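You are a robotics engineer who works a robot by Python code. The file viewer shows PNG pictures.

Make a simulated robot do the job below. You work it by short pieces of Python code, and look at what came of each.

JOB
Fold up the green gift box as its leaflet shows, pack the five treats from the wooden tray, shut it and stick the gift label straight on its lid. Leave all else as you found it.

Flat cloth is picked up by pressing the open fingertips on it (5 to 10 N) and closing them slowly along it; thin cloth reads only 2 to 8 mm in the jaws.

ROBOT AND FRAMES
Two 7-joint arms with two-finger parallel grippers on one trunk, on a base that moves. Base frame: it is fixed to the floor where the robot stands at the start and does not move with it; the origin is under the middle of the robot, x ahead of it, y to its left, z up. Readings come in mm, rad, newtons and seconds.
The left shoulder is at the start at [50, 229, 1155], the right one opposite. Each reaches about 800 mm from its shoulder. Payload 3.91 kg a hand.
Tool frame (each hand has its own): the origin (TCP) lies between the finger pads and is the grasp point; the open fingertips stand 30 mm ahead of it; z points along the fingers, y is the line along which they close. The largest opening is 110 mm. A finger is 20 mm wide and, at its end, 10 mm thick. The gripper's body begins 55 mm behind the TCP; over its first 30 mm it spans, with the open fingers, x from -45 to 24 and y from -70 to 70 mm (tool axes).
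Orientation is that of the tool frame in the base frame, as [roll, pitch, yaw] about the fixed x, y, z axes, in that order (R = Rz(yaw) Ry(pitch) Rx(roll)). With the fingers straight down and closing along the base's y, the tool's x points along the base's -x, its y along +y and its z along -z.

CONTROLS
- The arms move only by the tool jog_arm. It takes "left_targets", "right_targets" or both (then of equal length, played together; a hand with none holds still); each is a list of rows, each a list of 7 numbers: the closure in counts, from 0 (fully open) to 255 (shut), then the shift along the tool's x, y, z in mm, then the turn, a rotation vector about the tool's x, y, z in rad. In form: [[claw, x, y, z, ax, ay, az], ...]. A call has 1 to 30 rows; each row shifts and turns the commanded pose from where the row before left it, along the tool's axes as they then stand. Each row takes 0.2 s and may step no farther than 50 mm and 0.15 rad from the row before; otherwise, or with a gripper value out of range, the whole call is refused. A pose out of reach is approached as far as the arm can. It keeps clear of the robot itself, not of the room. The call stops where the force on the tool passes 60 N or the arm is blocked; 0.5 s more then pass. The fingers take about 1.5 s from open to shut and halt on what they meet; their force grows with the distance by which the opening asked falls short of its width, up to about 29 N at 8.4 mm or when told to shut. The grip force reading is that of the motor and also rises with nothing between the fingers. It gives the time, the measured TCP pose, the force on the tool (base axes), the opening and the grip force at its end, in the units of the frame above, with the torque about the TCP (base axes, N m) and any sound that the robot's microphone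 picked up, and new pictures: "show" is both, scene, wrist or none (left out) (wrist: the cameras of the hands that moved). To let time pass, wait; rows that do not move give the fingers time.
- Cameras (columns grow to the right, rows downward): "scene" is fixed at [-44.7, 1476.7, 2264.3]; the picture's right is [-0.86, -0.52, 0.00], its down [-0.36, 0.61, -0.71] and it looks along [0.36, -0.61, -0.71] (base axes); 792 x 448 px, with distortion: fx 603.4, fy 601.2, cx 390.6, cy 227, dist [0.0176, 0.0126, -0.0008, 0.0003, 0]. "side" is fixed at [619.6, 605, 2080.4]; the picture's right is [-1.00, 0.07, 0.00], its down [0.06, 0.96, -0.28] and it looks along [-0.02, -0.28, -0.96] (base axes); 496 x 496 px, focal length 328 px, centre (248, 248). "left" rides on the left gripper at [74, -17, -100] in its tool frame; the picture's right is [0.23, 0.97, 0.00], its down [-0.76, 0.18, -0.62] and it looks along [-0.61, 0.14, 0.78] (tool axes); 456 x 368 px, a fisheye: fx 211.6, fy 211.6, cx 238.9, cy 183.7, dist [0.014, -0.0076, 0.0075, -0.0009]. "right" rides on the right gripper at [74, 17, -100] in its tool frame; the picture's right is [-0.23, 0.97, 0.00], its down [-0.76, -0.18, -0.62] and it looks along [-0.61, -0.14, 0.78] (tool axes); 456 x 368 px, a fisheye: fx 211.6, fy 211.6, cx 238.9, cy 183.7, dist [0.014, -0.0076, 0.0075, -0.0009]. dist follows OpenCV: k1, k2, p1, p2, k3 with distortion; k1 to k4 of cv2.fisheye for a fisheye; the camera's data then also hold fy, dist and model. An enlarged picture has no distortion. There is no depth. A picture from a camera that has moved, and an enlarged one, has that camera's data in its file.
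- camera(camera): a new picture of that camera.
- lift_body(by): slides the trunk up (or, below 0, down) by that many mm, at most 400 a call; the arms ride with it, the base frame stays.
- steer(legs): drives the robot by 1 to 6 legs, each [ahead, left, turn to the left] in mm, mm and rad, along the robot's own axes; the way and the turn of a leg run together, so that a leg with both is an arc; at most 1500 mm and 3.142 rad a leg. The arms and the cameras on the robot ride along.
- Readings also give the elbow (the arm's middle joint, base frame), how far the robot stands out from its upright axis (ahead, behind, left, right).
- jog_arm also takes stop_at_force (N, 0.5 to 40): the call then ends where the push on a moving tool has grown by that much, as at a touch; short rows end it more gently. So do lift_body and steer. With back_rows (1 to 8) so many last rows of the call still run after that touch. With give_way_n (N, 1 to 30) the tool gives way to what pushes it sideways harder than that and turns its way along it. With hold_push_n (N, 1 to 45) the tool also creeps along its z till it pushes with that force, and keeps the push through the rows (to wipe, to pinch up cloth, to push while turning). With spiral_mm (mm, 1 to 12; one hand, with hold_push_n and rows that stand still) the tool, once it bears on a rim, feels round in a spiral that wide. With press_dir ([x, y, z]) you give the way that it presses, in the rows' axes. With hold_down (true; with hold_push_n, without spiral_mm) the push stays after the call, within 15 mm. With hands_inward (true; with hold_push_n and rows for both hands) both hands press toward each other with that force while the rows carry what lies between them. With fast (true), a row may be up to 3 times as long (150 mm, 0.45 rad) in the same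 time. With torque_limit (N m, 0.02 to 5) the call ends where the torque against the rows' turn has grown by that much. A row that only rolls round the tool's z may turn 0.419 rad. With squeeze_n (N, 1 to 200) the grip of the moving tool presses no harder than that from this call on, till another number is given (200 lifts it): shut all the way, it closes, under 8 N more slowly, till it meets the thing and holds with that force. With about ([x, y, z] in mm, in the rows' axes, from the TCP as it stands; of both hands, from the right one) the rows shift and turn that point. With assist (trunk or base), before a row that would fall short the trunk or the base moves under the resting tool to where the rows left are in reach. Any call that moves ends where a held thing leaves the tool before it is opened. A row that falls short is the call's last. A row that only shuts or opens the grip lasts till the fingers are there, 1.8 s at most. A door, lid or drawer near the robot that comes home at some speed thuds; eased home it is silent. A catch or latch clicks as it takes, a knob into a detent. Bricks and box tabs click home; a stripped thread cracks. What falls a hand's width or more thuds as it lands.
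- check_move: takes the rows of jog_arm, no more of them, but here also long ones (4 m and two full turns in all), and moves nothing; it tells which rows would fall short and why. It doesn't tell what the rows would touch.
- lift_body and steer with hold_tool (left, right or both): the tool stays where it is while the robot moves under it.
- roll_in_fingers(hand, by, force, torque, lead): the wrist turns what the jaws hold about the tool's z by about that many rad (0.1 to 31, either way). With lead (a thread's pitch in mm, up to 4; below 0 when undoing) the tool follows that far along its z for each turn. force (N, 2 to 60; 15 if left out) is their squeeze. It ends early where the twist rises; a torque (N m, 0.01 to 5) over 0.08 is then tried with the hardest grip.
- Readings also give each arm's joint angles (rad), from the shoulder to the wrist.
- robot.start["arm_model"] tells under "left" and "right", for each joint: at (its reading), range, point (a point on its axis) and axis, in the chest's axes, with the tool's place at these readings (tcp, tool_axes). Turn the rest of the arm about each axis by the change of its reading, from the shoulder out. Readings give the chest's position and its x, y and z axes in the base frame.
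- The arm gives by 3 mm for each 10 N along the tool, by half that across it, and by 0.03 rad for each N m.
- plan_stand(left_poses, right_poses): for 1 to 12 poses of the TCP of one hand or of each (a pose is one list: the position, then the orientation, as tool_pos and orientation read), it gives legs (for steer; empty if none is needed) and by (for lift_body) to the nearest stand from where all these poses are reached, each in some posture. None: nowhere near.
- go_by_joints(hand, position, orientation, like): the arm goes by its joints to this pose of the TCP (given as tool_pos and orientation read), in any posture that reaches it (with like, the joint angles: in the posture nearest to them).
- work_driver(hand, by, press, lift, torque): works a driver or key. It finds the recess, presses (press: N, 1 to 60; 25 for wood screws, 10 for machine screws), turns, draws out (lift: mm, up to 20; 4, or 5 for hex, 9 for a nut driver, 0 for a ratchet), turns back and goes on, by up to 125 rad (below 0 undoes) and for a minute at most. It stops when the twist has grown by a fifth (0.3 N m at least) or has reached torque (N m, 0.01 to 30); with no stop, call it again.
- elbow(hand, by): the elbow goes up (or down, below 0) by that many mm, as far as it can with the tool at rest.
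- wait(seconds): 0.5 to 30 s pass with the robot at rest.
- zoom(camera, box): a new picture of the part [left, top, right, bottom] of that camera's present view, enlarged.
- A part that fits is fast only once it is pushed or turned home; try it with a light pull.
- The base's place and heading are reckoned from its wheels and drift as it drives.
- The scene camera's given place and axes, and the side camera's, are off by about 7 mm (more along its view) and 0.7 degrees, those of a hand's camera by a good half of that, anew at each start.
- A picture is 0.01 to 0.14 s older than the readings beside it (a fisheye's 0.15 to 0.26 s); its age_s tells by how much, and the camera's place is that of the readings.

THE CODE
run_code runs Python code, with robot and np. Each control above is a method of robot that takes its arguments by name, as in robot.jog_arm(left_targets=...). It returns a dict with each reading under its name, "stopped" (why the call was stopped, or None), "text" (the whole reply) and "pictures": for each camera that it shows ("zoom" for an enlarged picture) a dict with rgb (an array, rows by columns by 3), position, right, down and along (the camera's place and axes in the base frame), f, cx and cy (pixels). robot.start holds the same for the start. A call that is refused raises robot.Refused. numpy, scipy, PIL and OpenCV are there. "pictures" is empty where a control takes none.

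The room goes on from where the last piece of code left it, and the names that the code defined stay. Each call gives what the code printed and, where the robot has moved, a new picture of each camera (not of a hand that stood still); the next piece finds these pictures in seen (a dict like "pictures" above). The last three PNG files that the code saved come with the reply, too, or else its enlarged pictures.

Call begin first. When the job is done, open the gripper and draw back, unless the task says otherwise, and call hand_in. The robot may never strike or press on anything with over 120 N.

Request:
begin()

```text
The code runs in /workdir/runs/start0.
t: 0.0
left_tool_pos: [515.1, 279.7, 1087.0]
left_orientation: [-3.14, 0.0, -3.139]
left_contact_force: [-0.5, -0.1, 0.1]
left_torque: [-0.01, 0.02, -0.02]
left_width: 110.2
left_grasp_force: 0.1
left_joint angles: [1.756, 0.817, -1.461, 1.456, -1.47, 1.827, -2.48]
left_elbow: [273.5, 439.6, 1201.2]
right_tool_pos: [315.3, -472.7, 1084.4]
right_orientation: [-3.141, -0.001, -3.141]
right_contact_force: [-0.2, 1.2, 1.2]
right_torque: [0.0, -0.01, 0.01]
right_width: 109.7
right_grasp_force: 0.1
right_joint angles: [0.518, 1.89, -0.339, 1.932, 1.901, -1.656, 0.241]
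right_elbow: [21.6, -525.4, 1242.0]
trunk travel left (down, up): [-375.0, 128.0]
robot x, y, heading: [2.2, 0.1, 0.002]
stands out: [561.0, 295.0, 506.0, 589.0]
chest position: [-1.1, -0.6, 1155.1]
chest axes: [[1.0, 0.0, 0.0], [0.0, 1.0, 0.0], [0.0, 0.0, 1.0]]
at 0 s; pictures: scene, right, left, side
```

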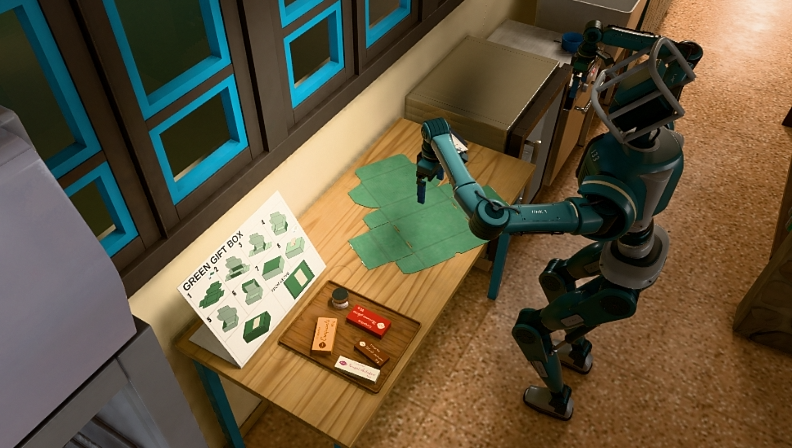

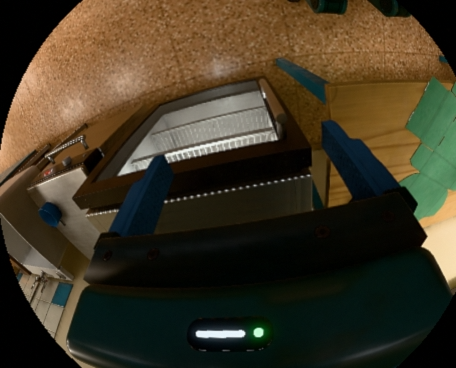

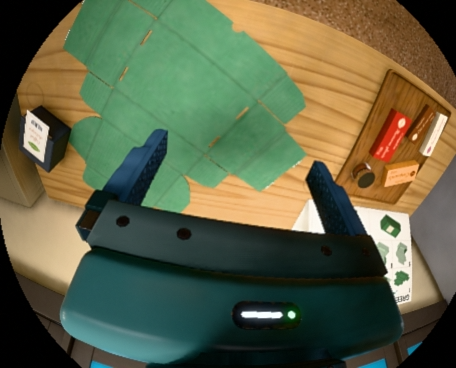

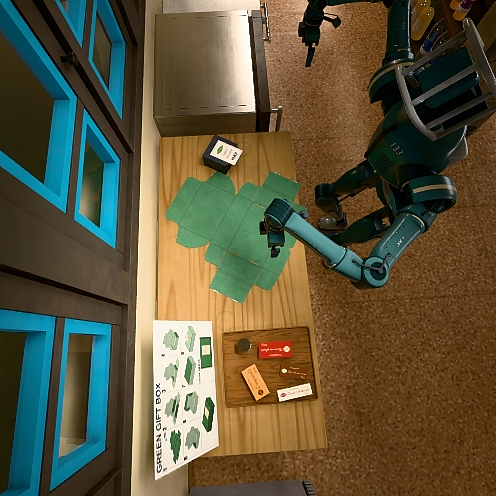

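```python
from PIL import Image
import cv2
def sv(rgb,name,s=1):
    im=Image.fromarray(rgb)
    if s!=1: im=im.resize((int(im.width*s),int(im.height*s)),Image.LANCZOS)
    im.save(name)
r=robot.zoom(camera='scene',box=[170,185,335,370]); sv(r['pictures']['zoom']['rgb'],'a.png'); print(r['text'], r['pictures']['zoom']['rgb'].shape)
r=robot.zoom(camera='side',box=[145,315,225,480]); sv(np.rot90(r['pictures']['zoom']['rgb'],-1).copy(),'b.png')
r=robot.zoom(camera='side',box=[150,130,320,310]); sv(r['pictures']['zoom']['rgb'],'c.png')
print(robot.start.keys())
print(robot.start['arm_model'])
```

```text
2.41 times; it has an f, cx and cy of its own (447, 792, 3)
dict_keys(['stopped', 'text', 't', 'left_tool_pos', 'left_orientation', 'left_contact_force', 'left_torque', 'left_width', 'left_grasp_force', 'left_joint angles', 'left_elbow', 'right_tool_pos', 'right_orientation', 'right_contact_force', 'right_torque', 'right_width', 'right_grasp_force', 'right_joint angles', 'right_elbow', 'trunk travel left (down, up)', 'robot x, y, heading', 'stands out', 'chest position', 'chest axes', 'pictures', 'arm_model'])
{'left': {'at': [1.7558, 0.81647, -1.46119, 1.45613, -1.46939, 1.82684, -2.48011], 'range': [[-1.15192, 2.96706], [-0.40143, 2.56563], [-2.56563, 2.56563], [0.03491, 2.51327], [-2.86234, 2.86234], [-2.00713, 2.00713], [-3.00197, 3.00197]], 'point': [[50.0, 164.6, 0.0], [50.0, 229.0, 0.0], [112.6, 296.8, 11.7], [272.5, 441.3, 43.9], [357.7, 400.4, 70.2], [513.6, 279.5, 121.9], [513.6, 279.5, 66.9]], 'axis': [[0.0, -1.0, 0.0], [-0.184, 0.0, 0.9829], [-0.6731, -0.7288, -0.126], [0.2612, -0.0749, -0.9624], [-0.7644, 0.5928, -0.2536], [0.6129, 0.7902, -0.0003], [0.0, 0.0004, 1.0]], 'slides': [False, False, False, False, False, False, False], 'tcp': [513.6, 279.4, -68.1], 'tool_axes':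 [[-1.0, -0.0017, 0.0], [-0.0017, 1.0, -0.0004], [0.0, -0.0004, -1.0]]}, 'right': {'at': [0.51836, 1.88967, -0.33807, 1.93121, 1.90119, -1.65614, 0.24103], 'range': [[-1.15192, 2.96706], [-0.40143, 2.56563], [-2.56563, 2.56563], [0.03491, 2.51327], [-2.86234, 2.86234], [-2.00713, 2.00713], [-3.00197, 3.00197]], 'point': [[50.0, -164.6, 0.0], [50.0, -229.0, 0.0], [35.6, -317.3, 25.3], [21.3, -525.4, 88.3], [118.2, -521.1, 103.0], [315.6, -472.7, 120.4], [315.6, -472.7, 65.4]], 'axis': [[0.0, -1.0, 0.0], [-0.8686, 0.0, -0.4955], [-0.1554, -0.9496, 0.2724], [-0.1558, 0.2958, 0.9425], [0.9676, 0.2376, 0.0854], [0.2385, -0.9711, 0.0001], [0.0002, -0.0001, -1.0]], 'slides': [False, False, False, False, False, False, False], 'tcp': [315.6, -472.7, -69.6], 'tool_axes': [[-1.0, 0.0002, -0.0002], [0.0002, 1.0, -0.0001], [0.0002, -0.0001, -1.0]]}}
at 0 s; pictures: a.png, b.png, c.png
```

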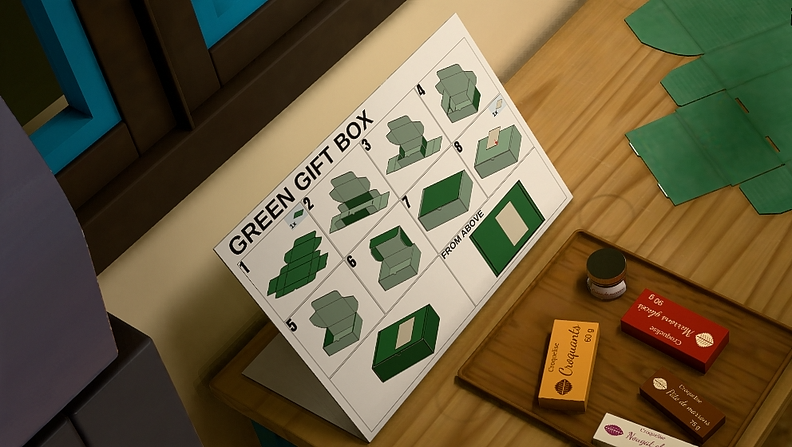

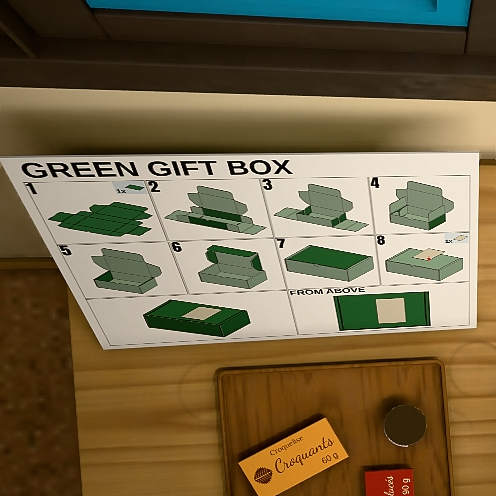

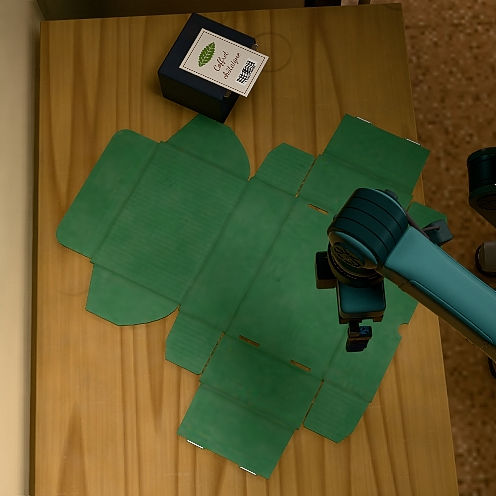

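```python
def zm(cam,box):
    r=robot.zoom(camera=cam,box=box); return r['pictures']['zoom']
z=zm('scene',[185,245,275,345]); sv(z['rgb'],'a.png',1.5)
z=zm('scene',[235,195,325,295]); sv(z['rgb'],'b.png',1.5)
z=zm('side',[155,320,225,400]); sv(np.rot90(z['rgb'],-1).copy(),'c.png',2)
```

```text
at 0 s; pictures: a.png, b.png, c.png
```

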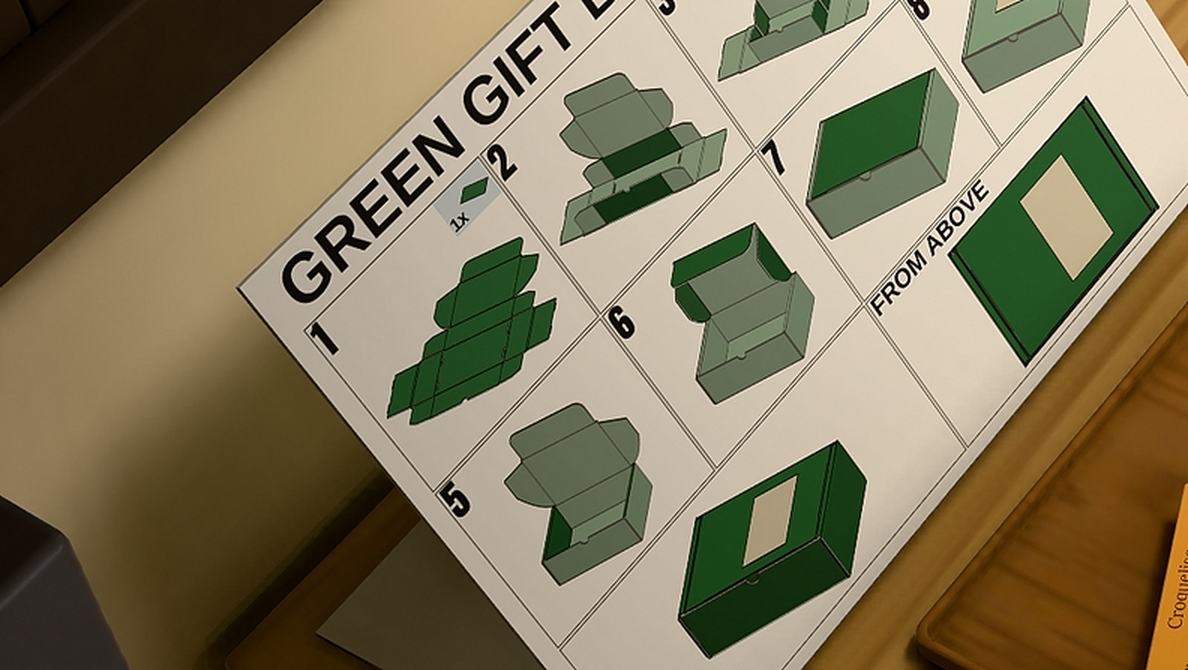

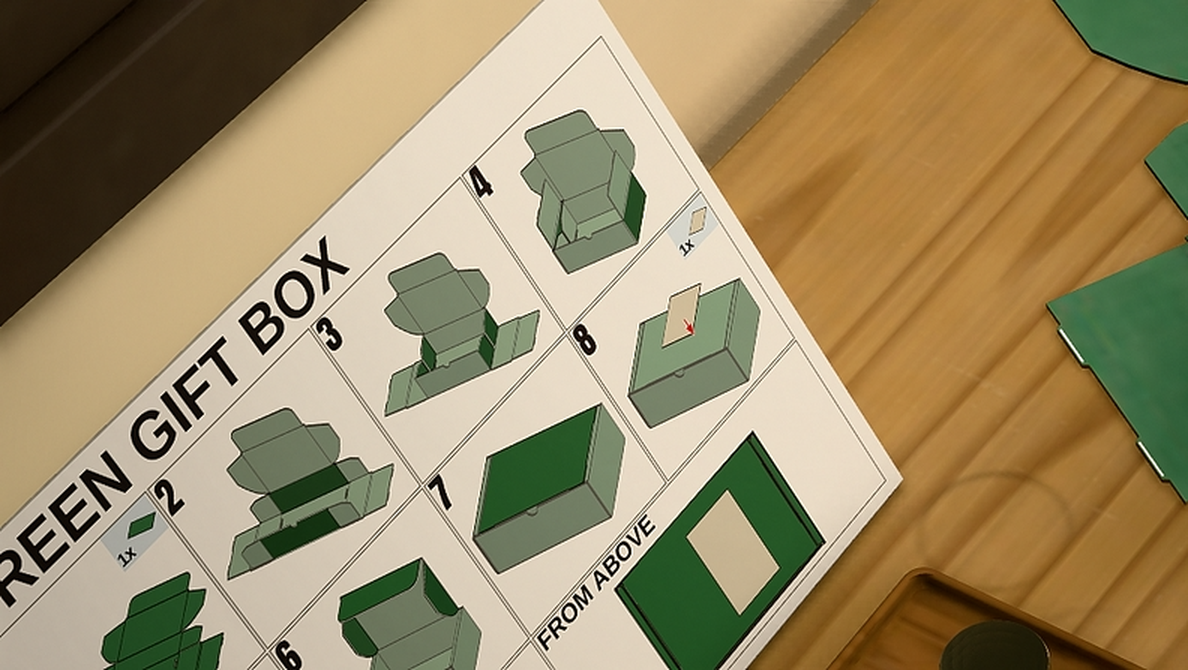

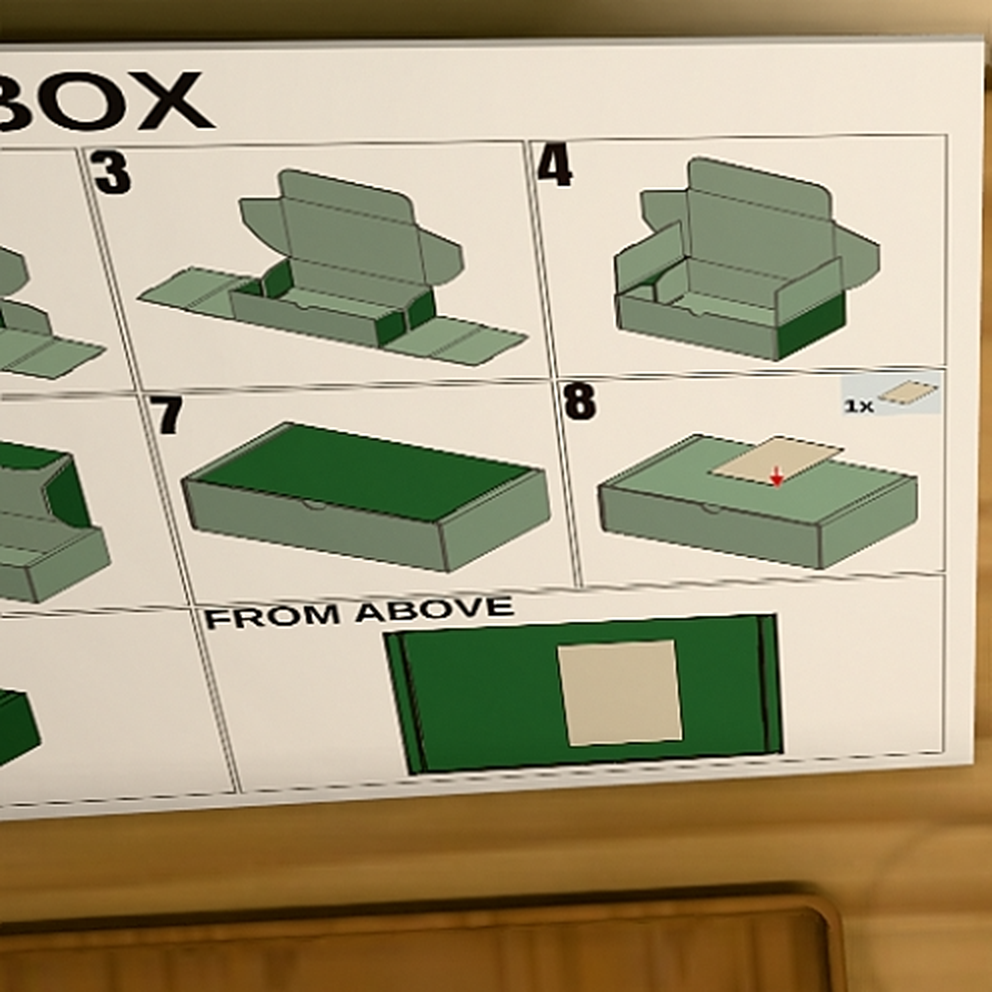

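```python
from scipy.spatial.transform import Rotation as Rot
np.set_printoptions(precision=1,suppress=True,linewidth=160)
P=robot.start['pictures']
for k,v in P.items():
    print(k,{a:b for a,b in v.items() if a!='rgb'})
z=zm('side',[150,130,320,310]); print({a:b for a,b in z.items() if a!='rgb'})
z=zm('left',[50,20,320,210]); print({a:b for a,b in z.items() if a!='rgb'}); sv(z['rgb'],'a.png',2)
z=zm('scene',[335,140,515,290]); print({a:b for a,b in z.items() if a!='rgb'}); sv(z['rgb'],'b.png',1.5)
```

```text
scene {'position': array([ -44.7, 1476.7, 2264.3]), 'right': array([-0.9, -0.5,  0. ]), 'down': array([-0.4,  0.6, -0.7]), 'along': array([ 0.4, -0.6, -0.7]), 'f': 603.4, 'cx': 390.6, 'cy': 227.0, 'fy': 601.2, 'dist': array([ 0.,  0., -0.,  0.,  0.]), 'model': 'radial', 'age_s': 0.038}
right {'position': array([ 241.3, -456.2, 1186.5]), 'right': array([ 0.2,  1. , -0. ]), 'down': array([ 0.8, -0.2,  0.6]), 'along': array([ 0.6, -0.1, -0.8]), 'f': 211.6, 'cx': 238.9, 'cy': 183.7, 'fy': 211.6, 'dist': array([ 0., -0.,  0., -0.]), 'model': 'fisheye', 'age_s': 0.243}
left {'position': array([ 439.7,  261.7, 1188.5]), 'right': array([-0.2,  1. ,  0. ]), 'down': array([0.8, 0.2, 0.6]), 'along': array([ 0.6,  0.1, -0.8]), 'f': 211.6, 'cx': 238.9, 'cy': 183.7, 'fy': 211.6, 'dist': array([ 0., -0.,  0., -0.]), 'model': 'fisheye', 'age_s': 0.205}
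side {'position': array([ 619.6,  605. , 2080.4]), 'right': array([-1. ,  0.1,  0. ]), 'down': array([ 0.1,  1. , -0.3]), 'along': array([-0. , -0.3, -1. ]), 'f': 328.2, 'cx': 248.0, 'cy': 248.0, 'age_s': 0.026}
{'position': array([ 619.6,  605. , 2080.4]), 'right': array([-1. ,  0.1,  0. ]), 'down': array([ 0.1,  1. , -0.3]), 'along': array([-0. , -0.3, -1. ]), 'f': 904.3, 'cx': 283.8, 'cy': 325.2, 'age_s': 0.026}
{'position': array([ 439.7,  261.7, 1188.5]), 'right': array([-0.2,  1. ,  0. ]), 'down': array([0.8, 0.2, 0.6]), 'along': array([ 0.6,  0.1, -0.8]), 'f': 171.7, 'cx': 368.0, 'cy': 368.0, 'age_s': 0.205}
{'position': array([ -44.7, 1476.7, 2264.3]), 'right': array([-0.9, -0.5,  0. ]), 'down': array([-0.4,  0.6, -0.7]), 'along': array([ 0.4, -0.6, -0.7]), 'f': 1792.5, 'cx': 294.0, 'cy': 259.2, 'age_s': 0.038}
at 0 s; pictures: a.png, b.png
```

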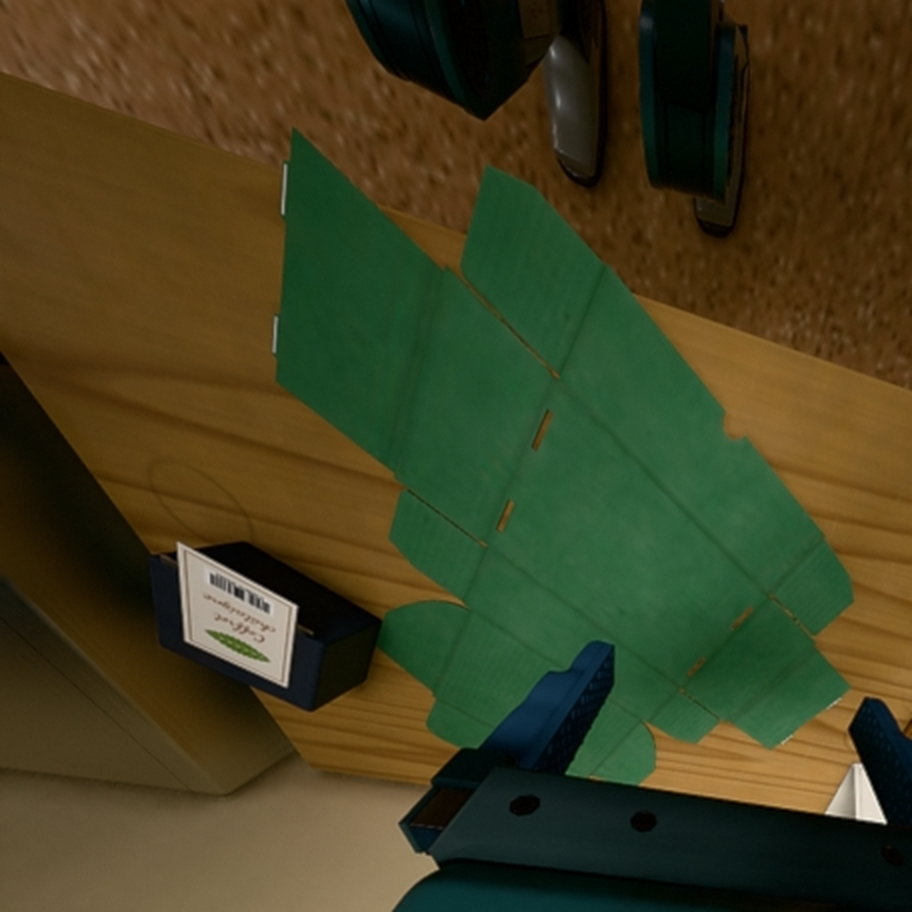

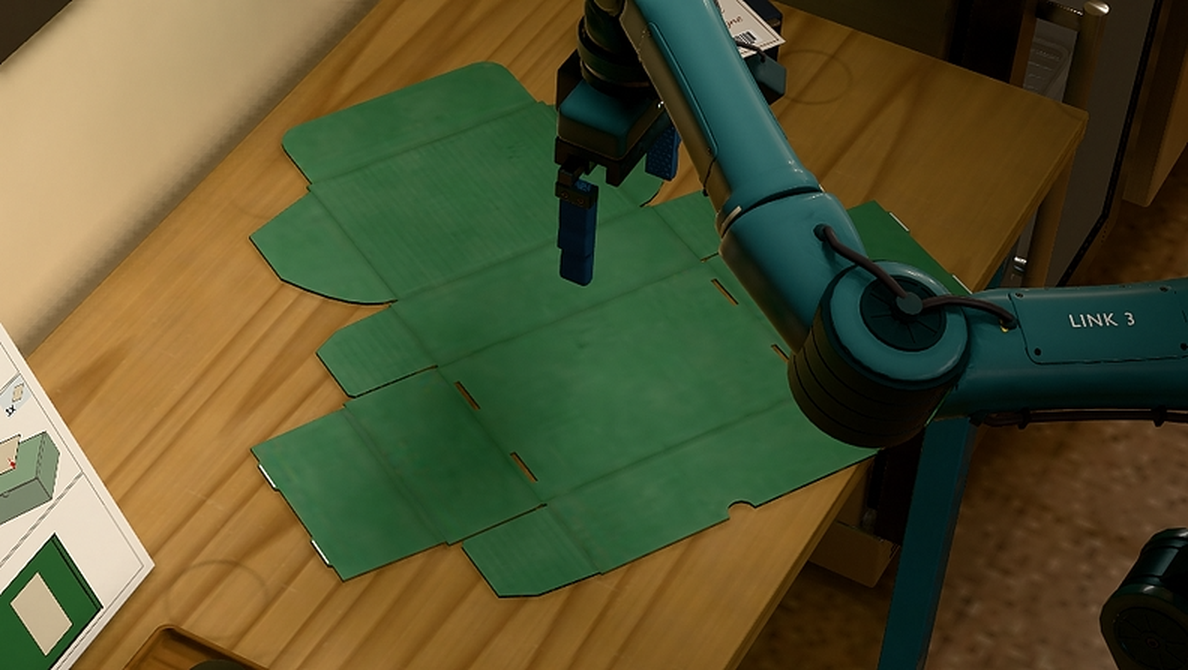

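```python
def campars(p):
    return np.array(p['position'],float), np.array([p['right'],p['down'],p['along']],float)
def proj(p,X):
    X=np.asarray(X,float); sh=X.shape[:-1]; X=X.reshape(-1,3)
    c,M=campars(p); q=(X-c)@M.T
    f=p['f']; fy=p.get('fy',f); m=p.get('model',None); d=p.get('dist',None)
    if m=='fisheye':
        r=np.hypot(q[:,0],q[:,1]); th=np.arctan2(r,q[:,2]); t2=th*th
        td=th*(1+d[0]*t2+d[1]*t2**2+d[2]*t2**3+d[3]*t2**4)
        s=td/np.maximum(r,1e-9); x=q[:,0]*s; y=q[:,1]*s
    else:
        zz=np.where(q[:,2]>1e-6,q[:,2],1e-6)
        x=q[:,0]/zz; y=q[:,1]/zz
        if m=='radial':
            r2=x*x+y*y; k=1+d[0]*r2+d[1]*r2**2+d[4]*r2**3
            x,y=x*k+2*d[2]*x*y+d[3]*(r2+2*x*x), y*k+d[2]*(r2+2*y*y)+2*d[3]*x*y
    return np.stack([f*x+p['cx'],fy*y+p['cy']],-1).reshape(sh+(2,))
def ray(p,uv):
    c,M=campars(p); f=p['f']; fy=p.get('fy',f); m=p.get('model',None); d=p.get('dist',None)
    x=(uv[0]-p['cx'])/f; y=(uv[1]-p['cy'])/fy
    if m=='fisheye':
        td=np.hypot(x,y); th=td
        for _ in range(20):
            t2=th*th; th=td/(1+d[0]*t2+d[1]*t2**2+d[2]*t2**3+d[3]*t2**4)
        s=np.sin(th)/max(td,1e-9); v=np.array([x*s,y*s,np.cos(th)])
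    elif m=='radial':
        K=np.array([[f,0,p['cx']],[0,fy,p['cy']],[0,0,1]])
        u=cv2.undistortPoints(np.array([[uv]],float),K,np.array(d,float))[0,0]; v=np.array([u[0],u[1],1])
    else: v=np.array([x,y,1.])
    v=M.T@v; return c,v/np.linalg.norm(v)
def onz(p,uv,z):
    c,v=ray(p,uv); return c+v*(z-c[2])/v[2]
def tri(obs):
    A=np.zeros((3,3)); b=np.zeros(3); rs=[ray(p,uv) for p,uv in obs]
    for c,v in rs:
        Q=np.eye(3)-np.outer(v,v); A+=Q; b+=Q@c
    X=np.linalg.solve(A,b); return X,[round(float(np.linalg.norm(np.cross(X-c,v))),1) for c,v in rs]
zs=zm('side',[150,130,320,310]); zl=zm('left',[50,20,320,210]); zc=zm('scene',[335,140,515,290])
A=lambda u,v,s:((u+.5)/s-.5,(v+.5)/s-.5)
print(tri([(zs,(179,435)),(zc,A(250,449,1.5)),(zl,A(768,748,2))]))
print(tri([(zs,(268,478)),(zc,A(342,580,1.5)),(zl,A(850,689,2))]))
print(tri([(zs,(345,114)),(zc,A(875,201,1.5)),(zl,A(276,379,2))]))
print(tri([(zs,(323,379)),(zc,A(545,505,1.5)),(zl,A(770,595,2))]))
print(tri([(zs,(402,3)),(zc,A(1088,113,1.5))]))
```

```text
(array([758.2, 381.2, 822.8]), [7.2, 25.1, 19.4])
(array([635. , 451.2, 827.6]), [4.5, 19.9, 16.7])
(array([479.5, -68.9, 862.5]), [8.8, 12.7, 20.3])
(array([546.4, 321. , 840.8]), [1.7, 16.6, 16.1])
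(array([ 380.7, -251.7,  881.3]), [1.8, 1.8])
at 0 s; pictures: 011_zoom.png, 012_zoom.png, 013_zoom.png
```

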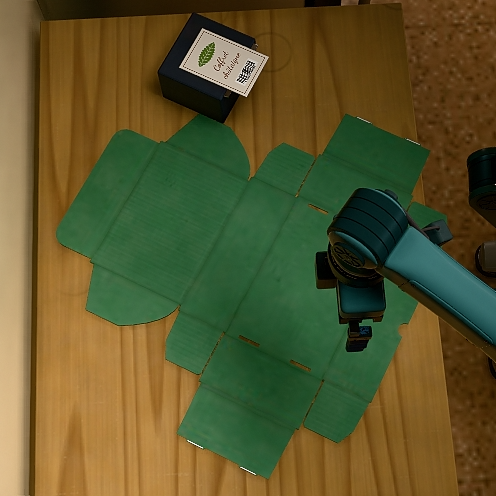

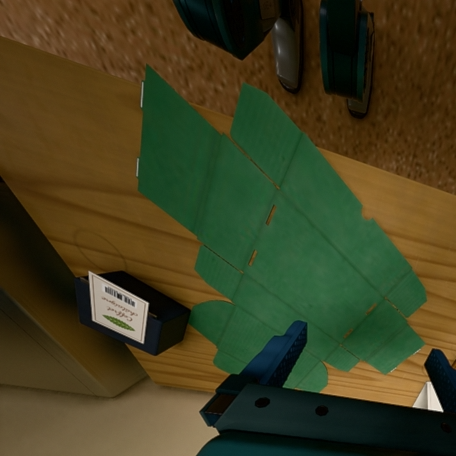

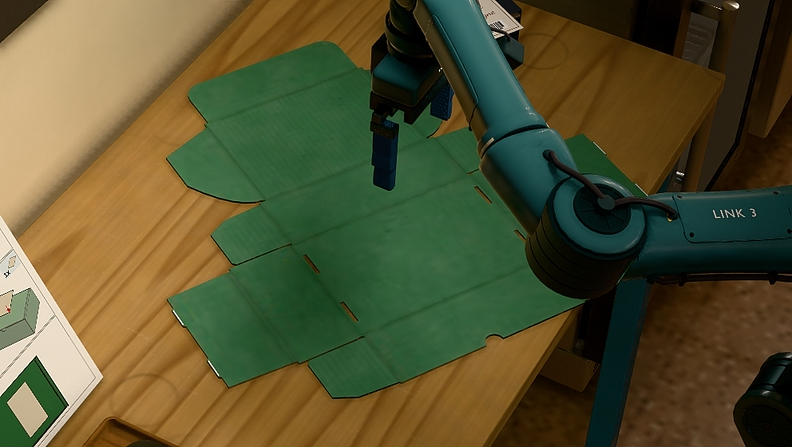

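```python
import time, pickle
ST=dict(robot.start)
def upd(r):
    for k,v in r.items():
        if k not in('pictures',): ST[k]=v
    return r
def pose(h):
    return np.array(ST[h+'_tool_pos'],float), Rot.from_euler('xyz',ST[h+'_orientation']).as_matrix()
print(ST['left_orientation'],ST['left_tool_pos'])
CL={'left':0,'right':0}
RD=np.diag([-1.,1,-1])
def Rz(d): return Rot.from_euler('z',d,degrees=True).as_matrix()
def Rax(ax,d): ax=np.array(ax,float); return Rot.from_rotvec(ax/np.linalg.norm(ax)*np.radians(d)).as_matrix()
def mkrows(p,R,wps,claw,step=35,astep=0.12):
    rows=[]
    for w in wps:
        p1=np.array(w[0],float); R1=R if (len(w)<2 or w[1] is None) else w[1]
        if len(w)>2 and w[2] is not None: claw=w[2]
        rv=Rot.from_matrix(R.T@R1).as_rotvec()
        n=max(1,int(np.ceil(np.linalg.norm(p1-p)/step-1e-6)),int(np.ceil(np.linalg.norm(rv)/astep-1e-6)))
        d=(p1-p)/n
        for i in range(n):
            rows.append([float(claw)]+[float(x) for x in R.T@d]+[float(x) for x in rv/n])
            R=R@Rot.from_rotvec(rv/n).as_matrix()
        p=p1
    return rows,claw
def rep(h):
    p,R=pose(h)
    print(h,'p',p,'z',np.round(R[:,2],3).tolist(),'y',np.round(R[:,1],3).tolist(),'F',np.array(ST[h+'_contact_force']),'w',round(ST[h+'_width'],1),'g',round(ST[h+'_grasp_force'],1),'stop',ST['stopped'])
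def go(h,wps,step=35,astep=0.12,q=False,**kw):
    p,R=pose(h); rows,CL[h]=mkrows(p,R,wps,CL[h],step,astep)
    for i in range(0,len(rows),30):
        r=upd(robot.jog_arm(**{h+'_targets':rows[i:i+30]},**kw))
        if r['stopped']: break
    if not q: rep(h)
    return r
def chk(h,wps):
    p,R=pose(h); rows,_=mkrows(p,R,wps,CL[h],4000,3.0)
    r=robot.check_move(**{h+'_targets':rows}); print(r['text']); return r
def cam(c): return robot.camera(camera=c)['pictures'][c]
chk('left',[([450,200,1100],RD)])
r=go('left',[([450,200,1100],RD)]); print(r['text'])
```

```text
[-3.14, 0.0, -3.139] [515.1, 279.7, 1087.0]
every row is in reach
left p [ 448.6  202.1 1097.9] z [0.002, 0.001, -1.0] y [-0.003, 1.0, 0.001] F [-0.1  0.3 -1.6] w 110.2 g 0.0 stop None
t: 1.1
left_tool_pos: [448.6, 202.1, 1097.9]
left_orientation: [3.141, 0.002, -3.139]
left_contact_force: [-0.1, 0.3, -1.6]
left_torque: [-0.01, -0.03, -0.03]
left_width: 110.2
left_grasp_force: 0.0
left_joint angles: [1.815, 0.789, -1.468, 1.752, -1.349, 1.808, -2.142]
left_elbow: [274.9, 435.7, 1213.9]
right_tool_pos: [315.5, -472.6, 1084.2]
right_orientation: [-3.141, -0.001, -3.141]
right_contact_force: [-1.0, -0.2, 0.0]
right_torque: [0.01, 0.01, 0.0]
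right_width: 109.7
right_grasp_force: 0.0
right_joint angles: [0.52, 1.89, -0.344, 1.934, 1.899, -1.653, 0.241]
right_elbow: [20.6, -524.0, 1240.2]
left joints allow a turn about the tool's z of: [0.873, -5.236]
trunk travel left (down, up): [-375.0, 128.0]
robot x, y, heading: [2.2, 0.1, 0.002]
stands out: [496.0, 295.0, 500.0, 589.0]
chest position: [0.8, -0.2, 1156.1]
chest axes: [[1.0, 0.0, -0.0002], [0.0, 1.0, -0.0001], [0.0002, 0.0001, 1.0]]
at 1 s; pictures: scene, left, side
```

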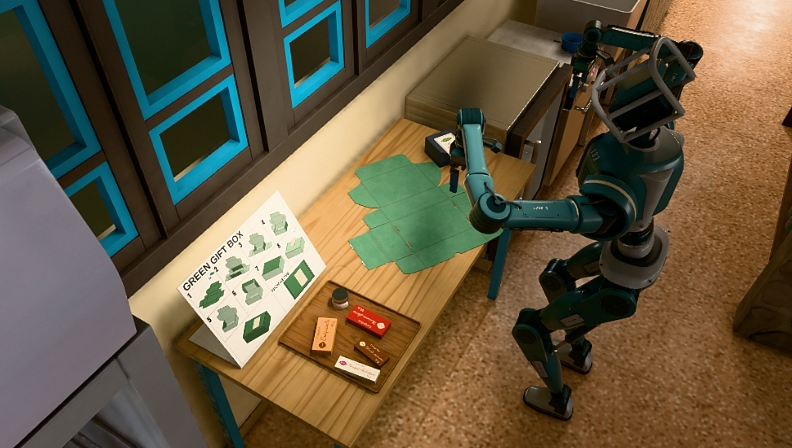

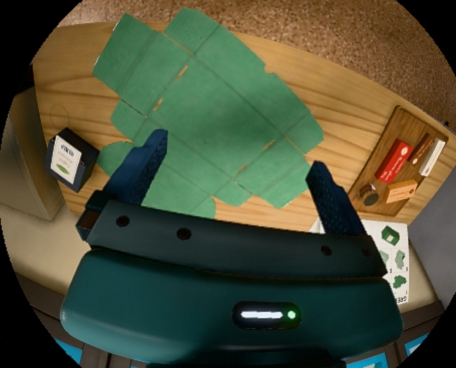

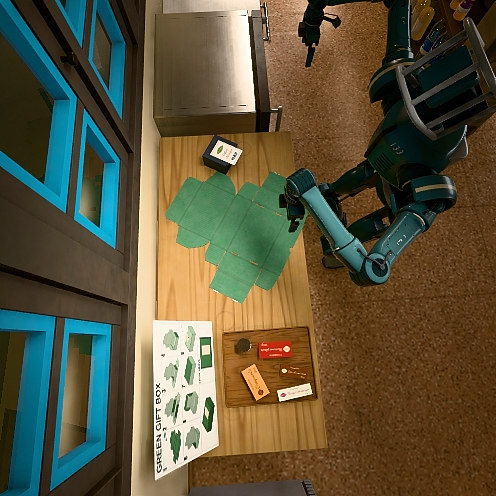

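```python
V=[]
def snap(h): 
    robot.wait(seconds=0.5)
    p=cam(h); p['tool']=pose(h); p['hand']=h; return p
for pos,yaw,tilt in [([450,200,1100],0,0),([560,100,1100],0,0),([620,250,1080],20,0),([560,400,1080],25,0),([480,470,1050],10,0)]:
    go('left',[(pos,Rz(yaw)@RD)])
    V.append(snap('left'))
S0=cam('side'); C0=cam('scene')
print(onz(S0,(285,305),860))
sv(np.hstack([v['rgb'] for v in V[1:5]]),'a.png')
```

```text
left p [ 451.   199.9 1101.7] z [0.0, -0.002, -1.0] y [-0.003, 1.0, -0.002] F [-0.1 -0.7 -0.3] w 110.2 g 0.0 stop None
left p [ 557.6   99.1 1099.5] z [-0.004, 0.001, -1.0] y [0.007, 1.0, 0.001] F [0.6 0.2 0.4] w 110.2 g 0.0 stop None
left p [ 622.2  250.8 1079.8] z [0.0, 0.002, -1.0] y [-0.346, 0.938, 0.002] F [ 0.7 -0.1  0.3] w 110.2 g 0.1 stop None
left p [ 559.7  397.4 1079.4] z [0.007, 0.001, -1.0] y [-0.415, 0.91, -0.002] F [-0.2 -1.   0.2] w 110.2 g 0.0 stop None
left p [ 480.   467.9 1050.6] z [-0.0, -0.005, -1.0] y [-0.182, 0.983, -0.005] F [0.1 0.5 0.2] w 110.2 g 0.0 stop None
[474.1 473.7 860. ]
at 10 s; pictures: scene, left, side, a.png
```

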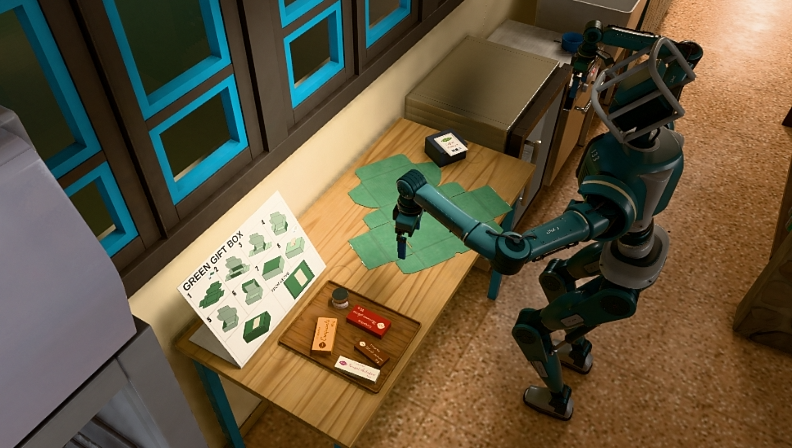

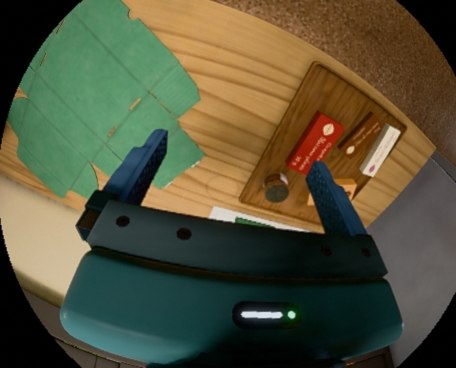

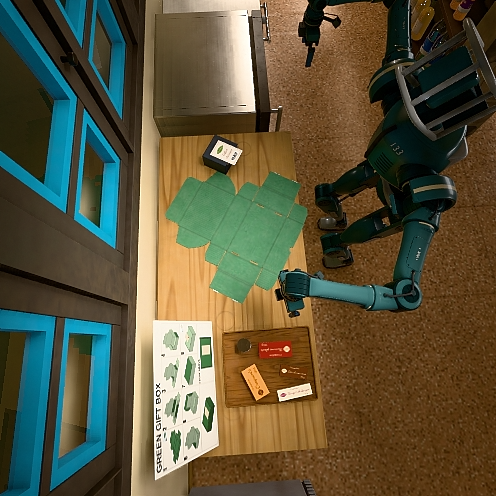

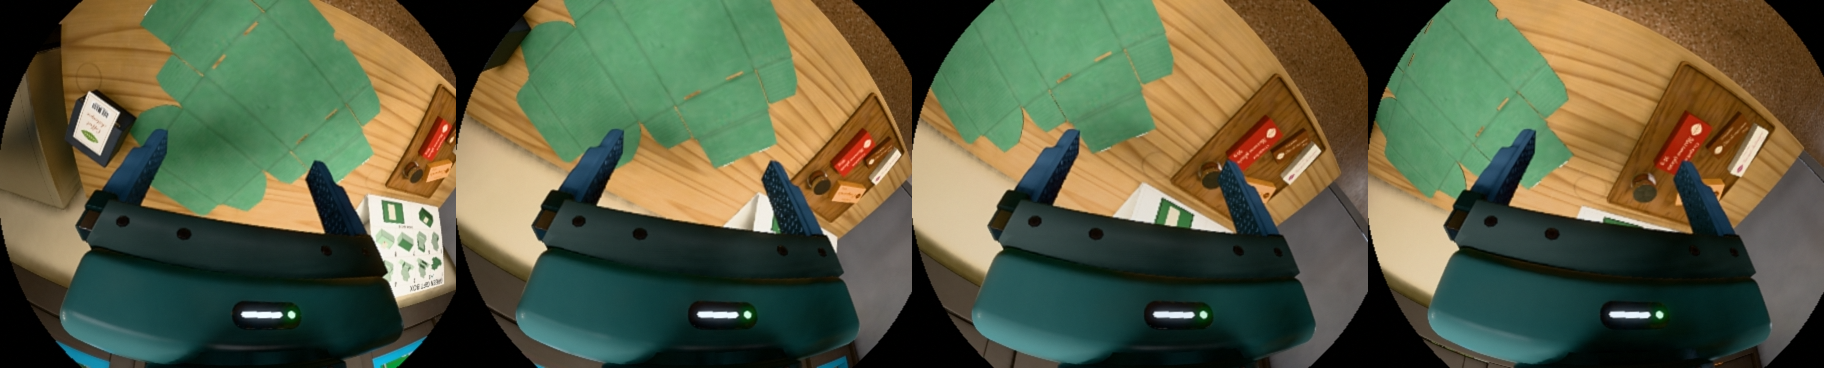

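```python
ZS0=zm('side',[155,160,320,315]); ZC0=zm('scene',[335,140,515,290])
sv(ZS0['rgb'],'b.png',2)
go('left',[([470,480,960],RD,255)])
r=go('left',[([470,480,840],RD)],step=10,stop_at_force=3)
print(r['text'])
r=upd(robot.wait(seconds=0.5)); rep('left')
TZ1=zm('side',[270,280,320,330]); TC1=zm('scene',[375,245,445,305])
sv(TZ1['rgb'],'a.png'); sv(TC1['rgb'],'c.png')
```

```text
left p [467.5 482.  961.8] z [-0.003, 0.003, -1.0] y [0.006, 1.0, 0.003] F [-0.2  0.   0.5] w 10.6 g 0.1 stop None
left p [471.4 479.7 838.6] z [-0.005, 0.003, -1.0] y [-0.005, 1.0, 0.003] F [0.5 0.4 0.4] w 0.0 g 21.1 stop None
t: 16.9
left_tool_pos: [471.4, 479.7, 838.6]
left_orientation: [3.139, -0.005, -3.137]
left_contact_force: [0.5, 0.4, 0.4]
left_torque: [0.0, 0.02, -0.01]
left_width: 0.0
left_grasp_force: 21.1
left_joint angles: [1.419, 1.159, -1.766, 1.321, -1.55, 1.236, -2.974]
left_elbow: [189.5, 506.9, 1126.3]
right_tool_pos: [315.3, -472.7, 1084.6]
right_orientation: [-3.141, -0.001, -3.141]
right_contact_force: [-0.4, 0.9, -0.1]
right_torque: [-0.01, -0.01, -0.01]
right_width: 109.7
right_grasp_force: 0.1
right_joint angles: [0.517, 1.89, -0.332, 1.929, 1.902, -1.662, 0.241]
right_elbow: [20.3, -526.9, 1243.1]
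left joints allow a turn about the tool's z of: [0.0, -5.934]
trunk travel left (down, up): [-375.0, 128.0]
robot x, y, heading: [2.2, 0.1, 0.002]
stands out: [517.0, 295.0, 564.0, 589.0]
chest position: [0.5, 0.6, 1152.6]
chest axes: [[1.0, 0.0, 0.0], [0.0, 1.0, 0.0], [0.0, 0.0, 1.0]]
left p [471.2 480.  838.7] z [-0.005, 0.003, -1.0] y [-0.005, 1.0, 0.003] F [ 0.5  0.6 -0.5] w 0.0 g 20.8 stop None
at 17 s; pictures: scene, left, side, b.png, a.png, c.png
```

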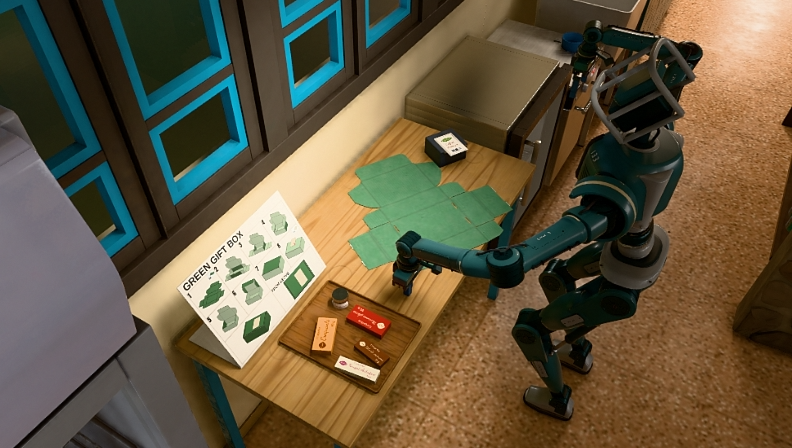

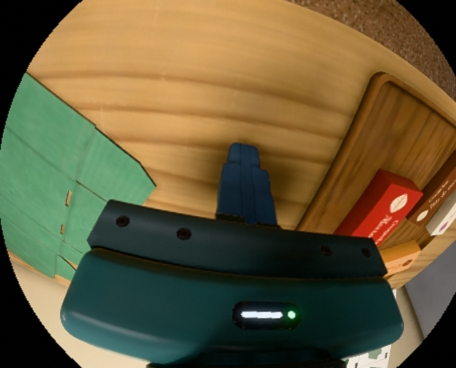

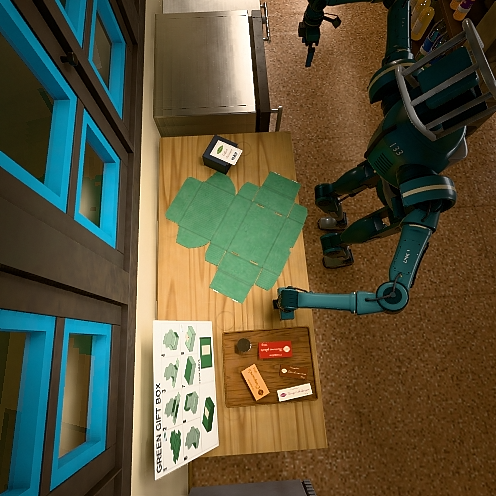

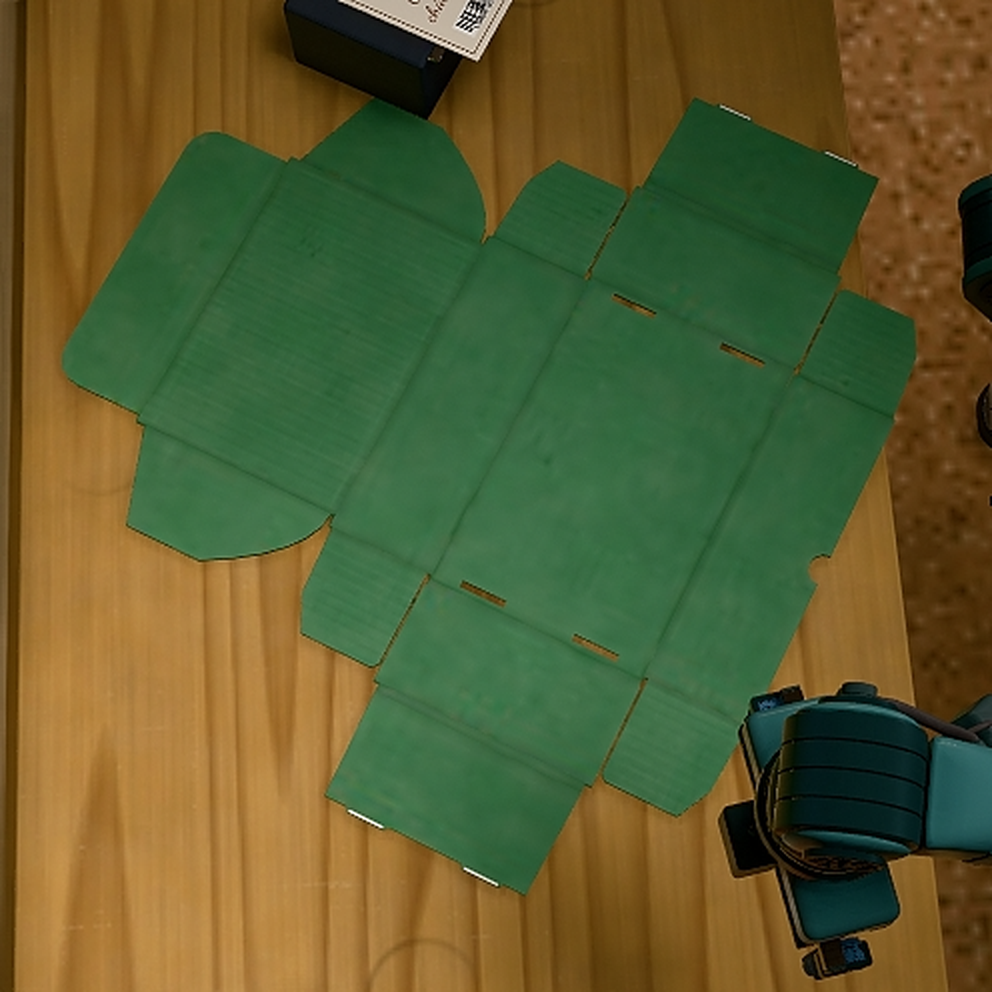

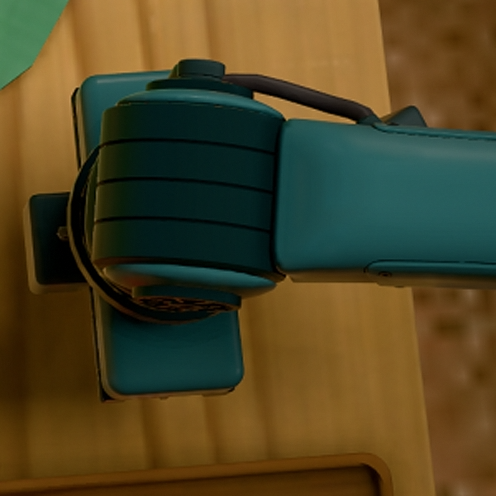

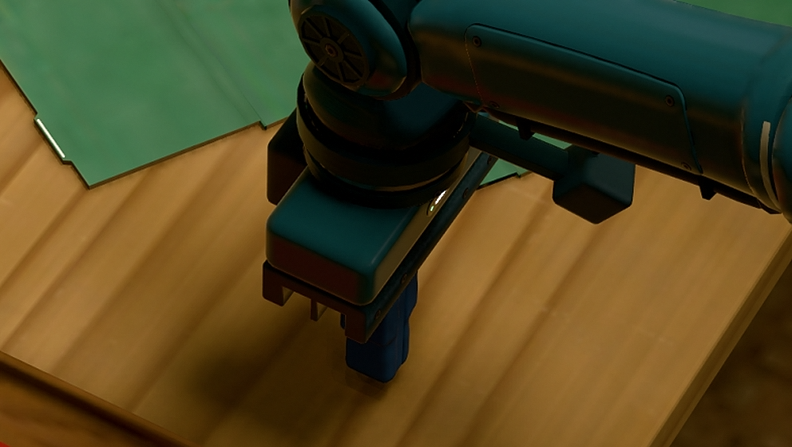

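```python
r=go('left',[([470,480,770],RD)],step=5,stop_at_force=3)
print(r['text'])
r=upd(robot.wait(seconds=0.5)); rep('left')
TC1=zm('scene',[375,255,445,315]); sv(TC1['rgb'],'c.png')
```

```text
left p [470.3 479.9 830. ] z [-0.005, 0.003, -1.0] y [-0.005, 1.0, 0.003] F [-0.5  1.3  0.7] w 0.0 g 21.1 stop stopped in row 4 (left hand): the force on the tool changed by as much as was asked; the commanded pose now lies on the row's line, as far along as the tool got
t: 18.6
left_tool_pos: [470.3, 479.9, 830.0]
left_orientation: [3.139, -0.005, -3.137]
left_contact_force: [-0.5, 1.3, 0.7]
left_torque: [0.0, -0.02, -0.01]
left_width: 0.0
left_grasp_force: 21.1
left_joint angles: [1.398, 1.152, -1.766, 1.309, -1.55, 1.218, -2.976]
left_elbow: [191.7, 503.6, 1124.1]
right_tool_pos: [315.2, -472.7, 1084.4]
right_orientation: [-3.141, -0.001, -3.141]
right_contact_force: [-0.1, -0.8, 0.3]
right_torque: [0.0, 0.02, 0.0]
right_width: 109.7
right_grasp_force: 0.1
right_joint angles: [0.517, 1.888, -0.332, 1.929, 1.902, -1.662, 0.241]
right_elbow: [21.6, -525.7, 1242.4]
left joints allow a turn about the tool's z of: [0.0, -5.934]
trunk travel left (down, up): [-374.0, 129.0]
robot x, y, heading: [2.2, 0.1, 0.002]
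stands out: [517.0, 295.0, 563.0, 589.0]
chest position: [0.4, 0.5, 1152.5]
chest axes: [[1.0, 0.0, 0.0001], [0.0, 1.0, 0.0001], [-0.0001, -0.0001, 1.0]]
stopped in row 4 (left hand): the force on the tool changed by as much as was asked; the commanded pose now lies on the row's line, as far along as the tool got
left p [471.  479.2 830. ] z [-0.005, 0.003, -1.0] y [-0.005, 1.0, 0.003] F [0.5 0.  0.1] w 0.0 g 21.3 stop None
at 19 s; pictures: scene, left, side, c.png
```

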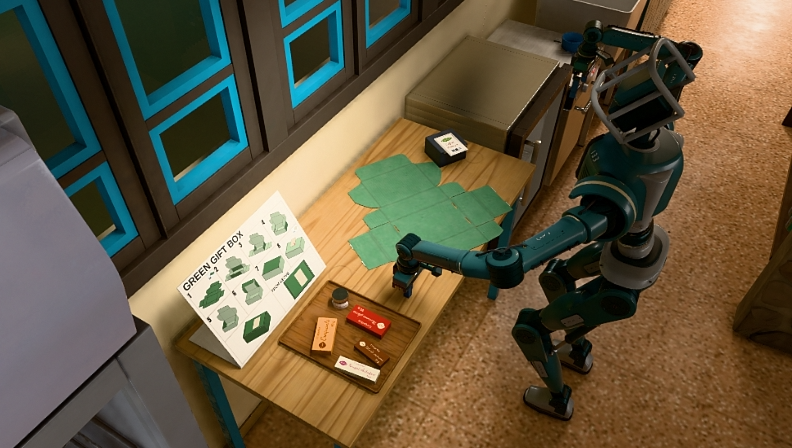

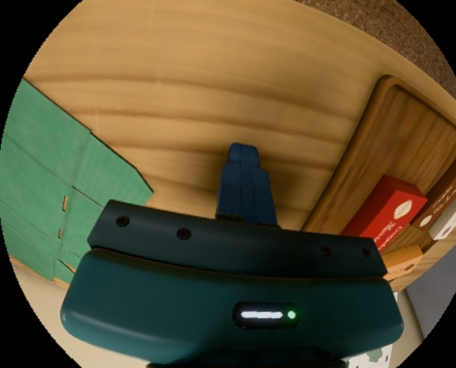

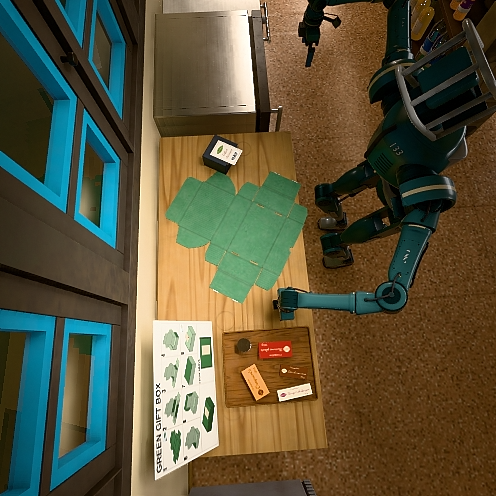

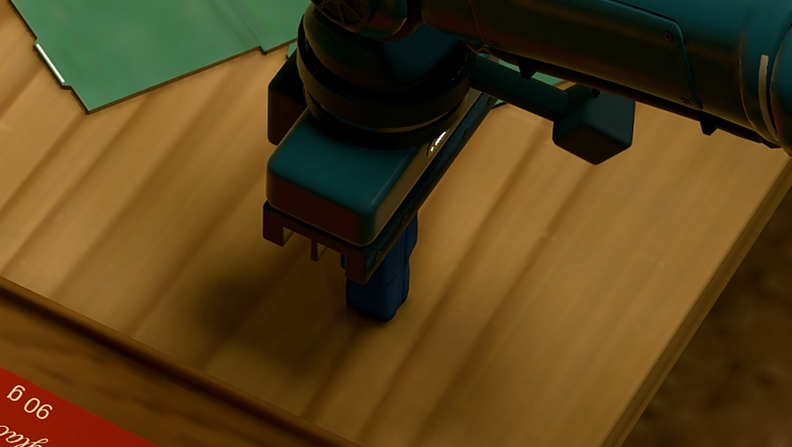

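```python
go('left',[([470,500,1000],RD)])
def ortho(p,z=802,xr=(330,930),yr=(-250,550),res=1.0,R=None,o=None):
    # picture: up=+x, left=+y
    xs=np.arange(xr[1],xr[0],-res); ys=np.arange(yr[1],yr[0],-res)
    Y,X=np.meshgrid(ys,xs); W=np.stack([X,Y,np.full_like(X,z,dtype=float)],-1).astype(float)
    if R is not None: W=W@R.T+o
    uv=proj(p,W).astype(np.float32)
    return cv2.remap(p['rgb'],uv[...,0],uv[...,1],cv2.INTER_CUBIC)
ims=[ortho(p) for p in [ZS0,ZC0,V[0],V[1]]]
sv(np.vstack([np.hstack(ims[:2]),np.hstack(ims[2:])]),'a.png')
```

```text
left p [468.2 496.6 999.9] z [0.003, -0.001, -1.0] y [-0.001, 1.0, -0.001] F [-0.4 -0.2 -0.3] w 0.0 g 21.5 stop None
at 21 s; pictures: scene, left, side, a.png
```

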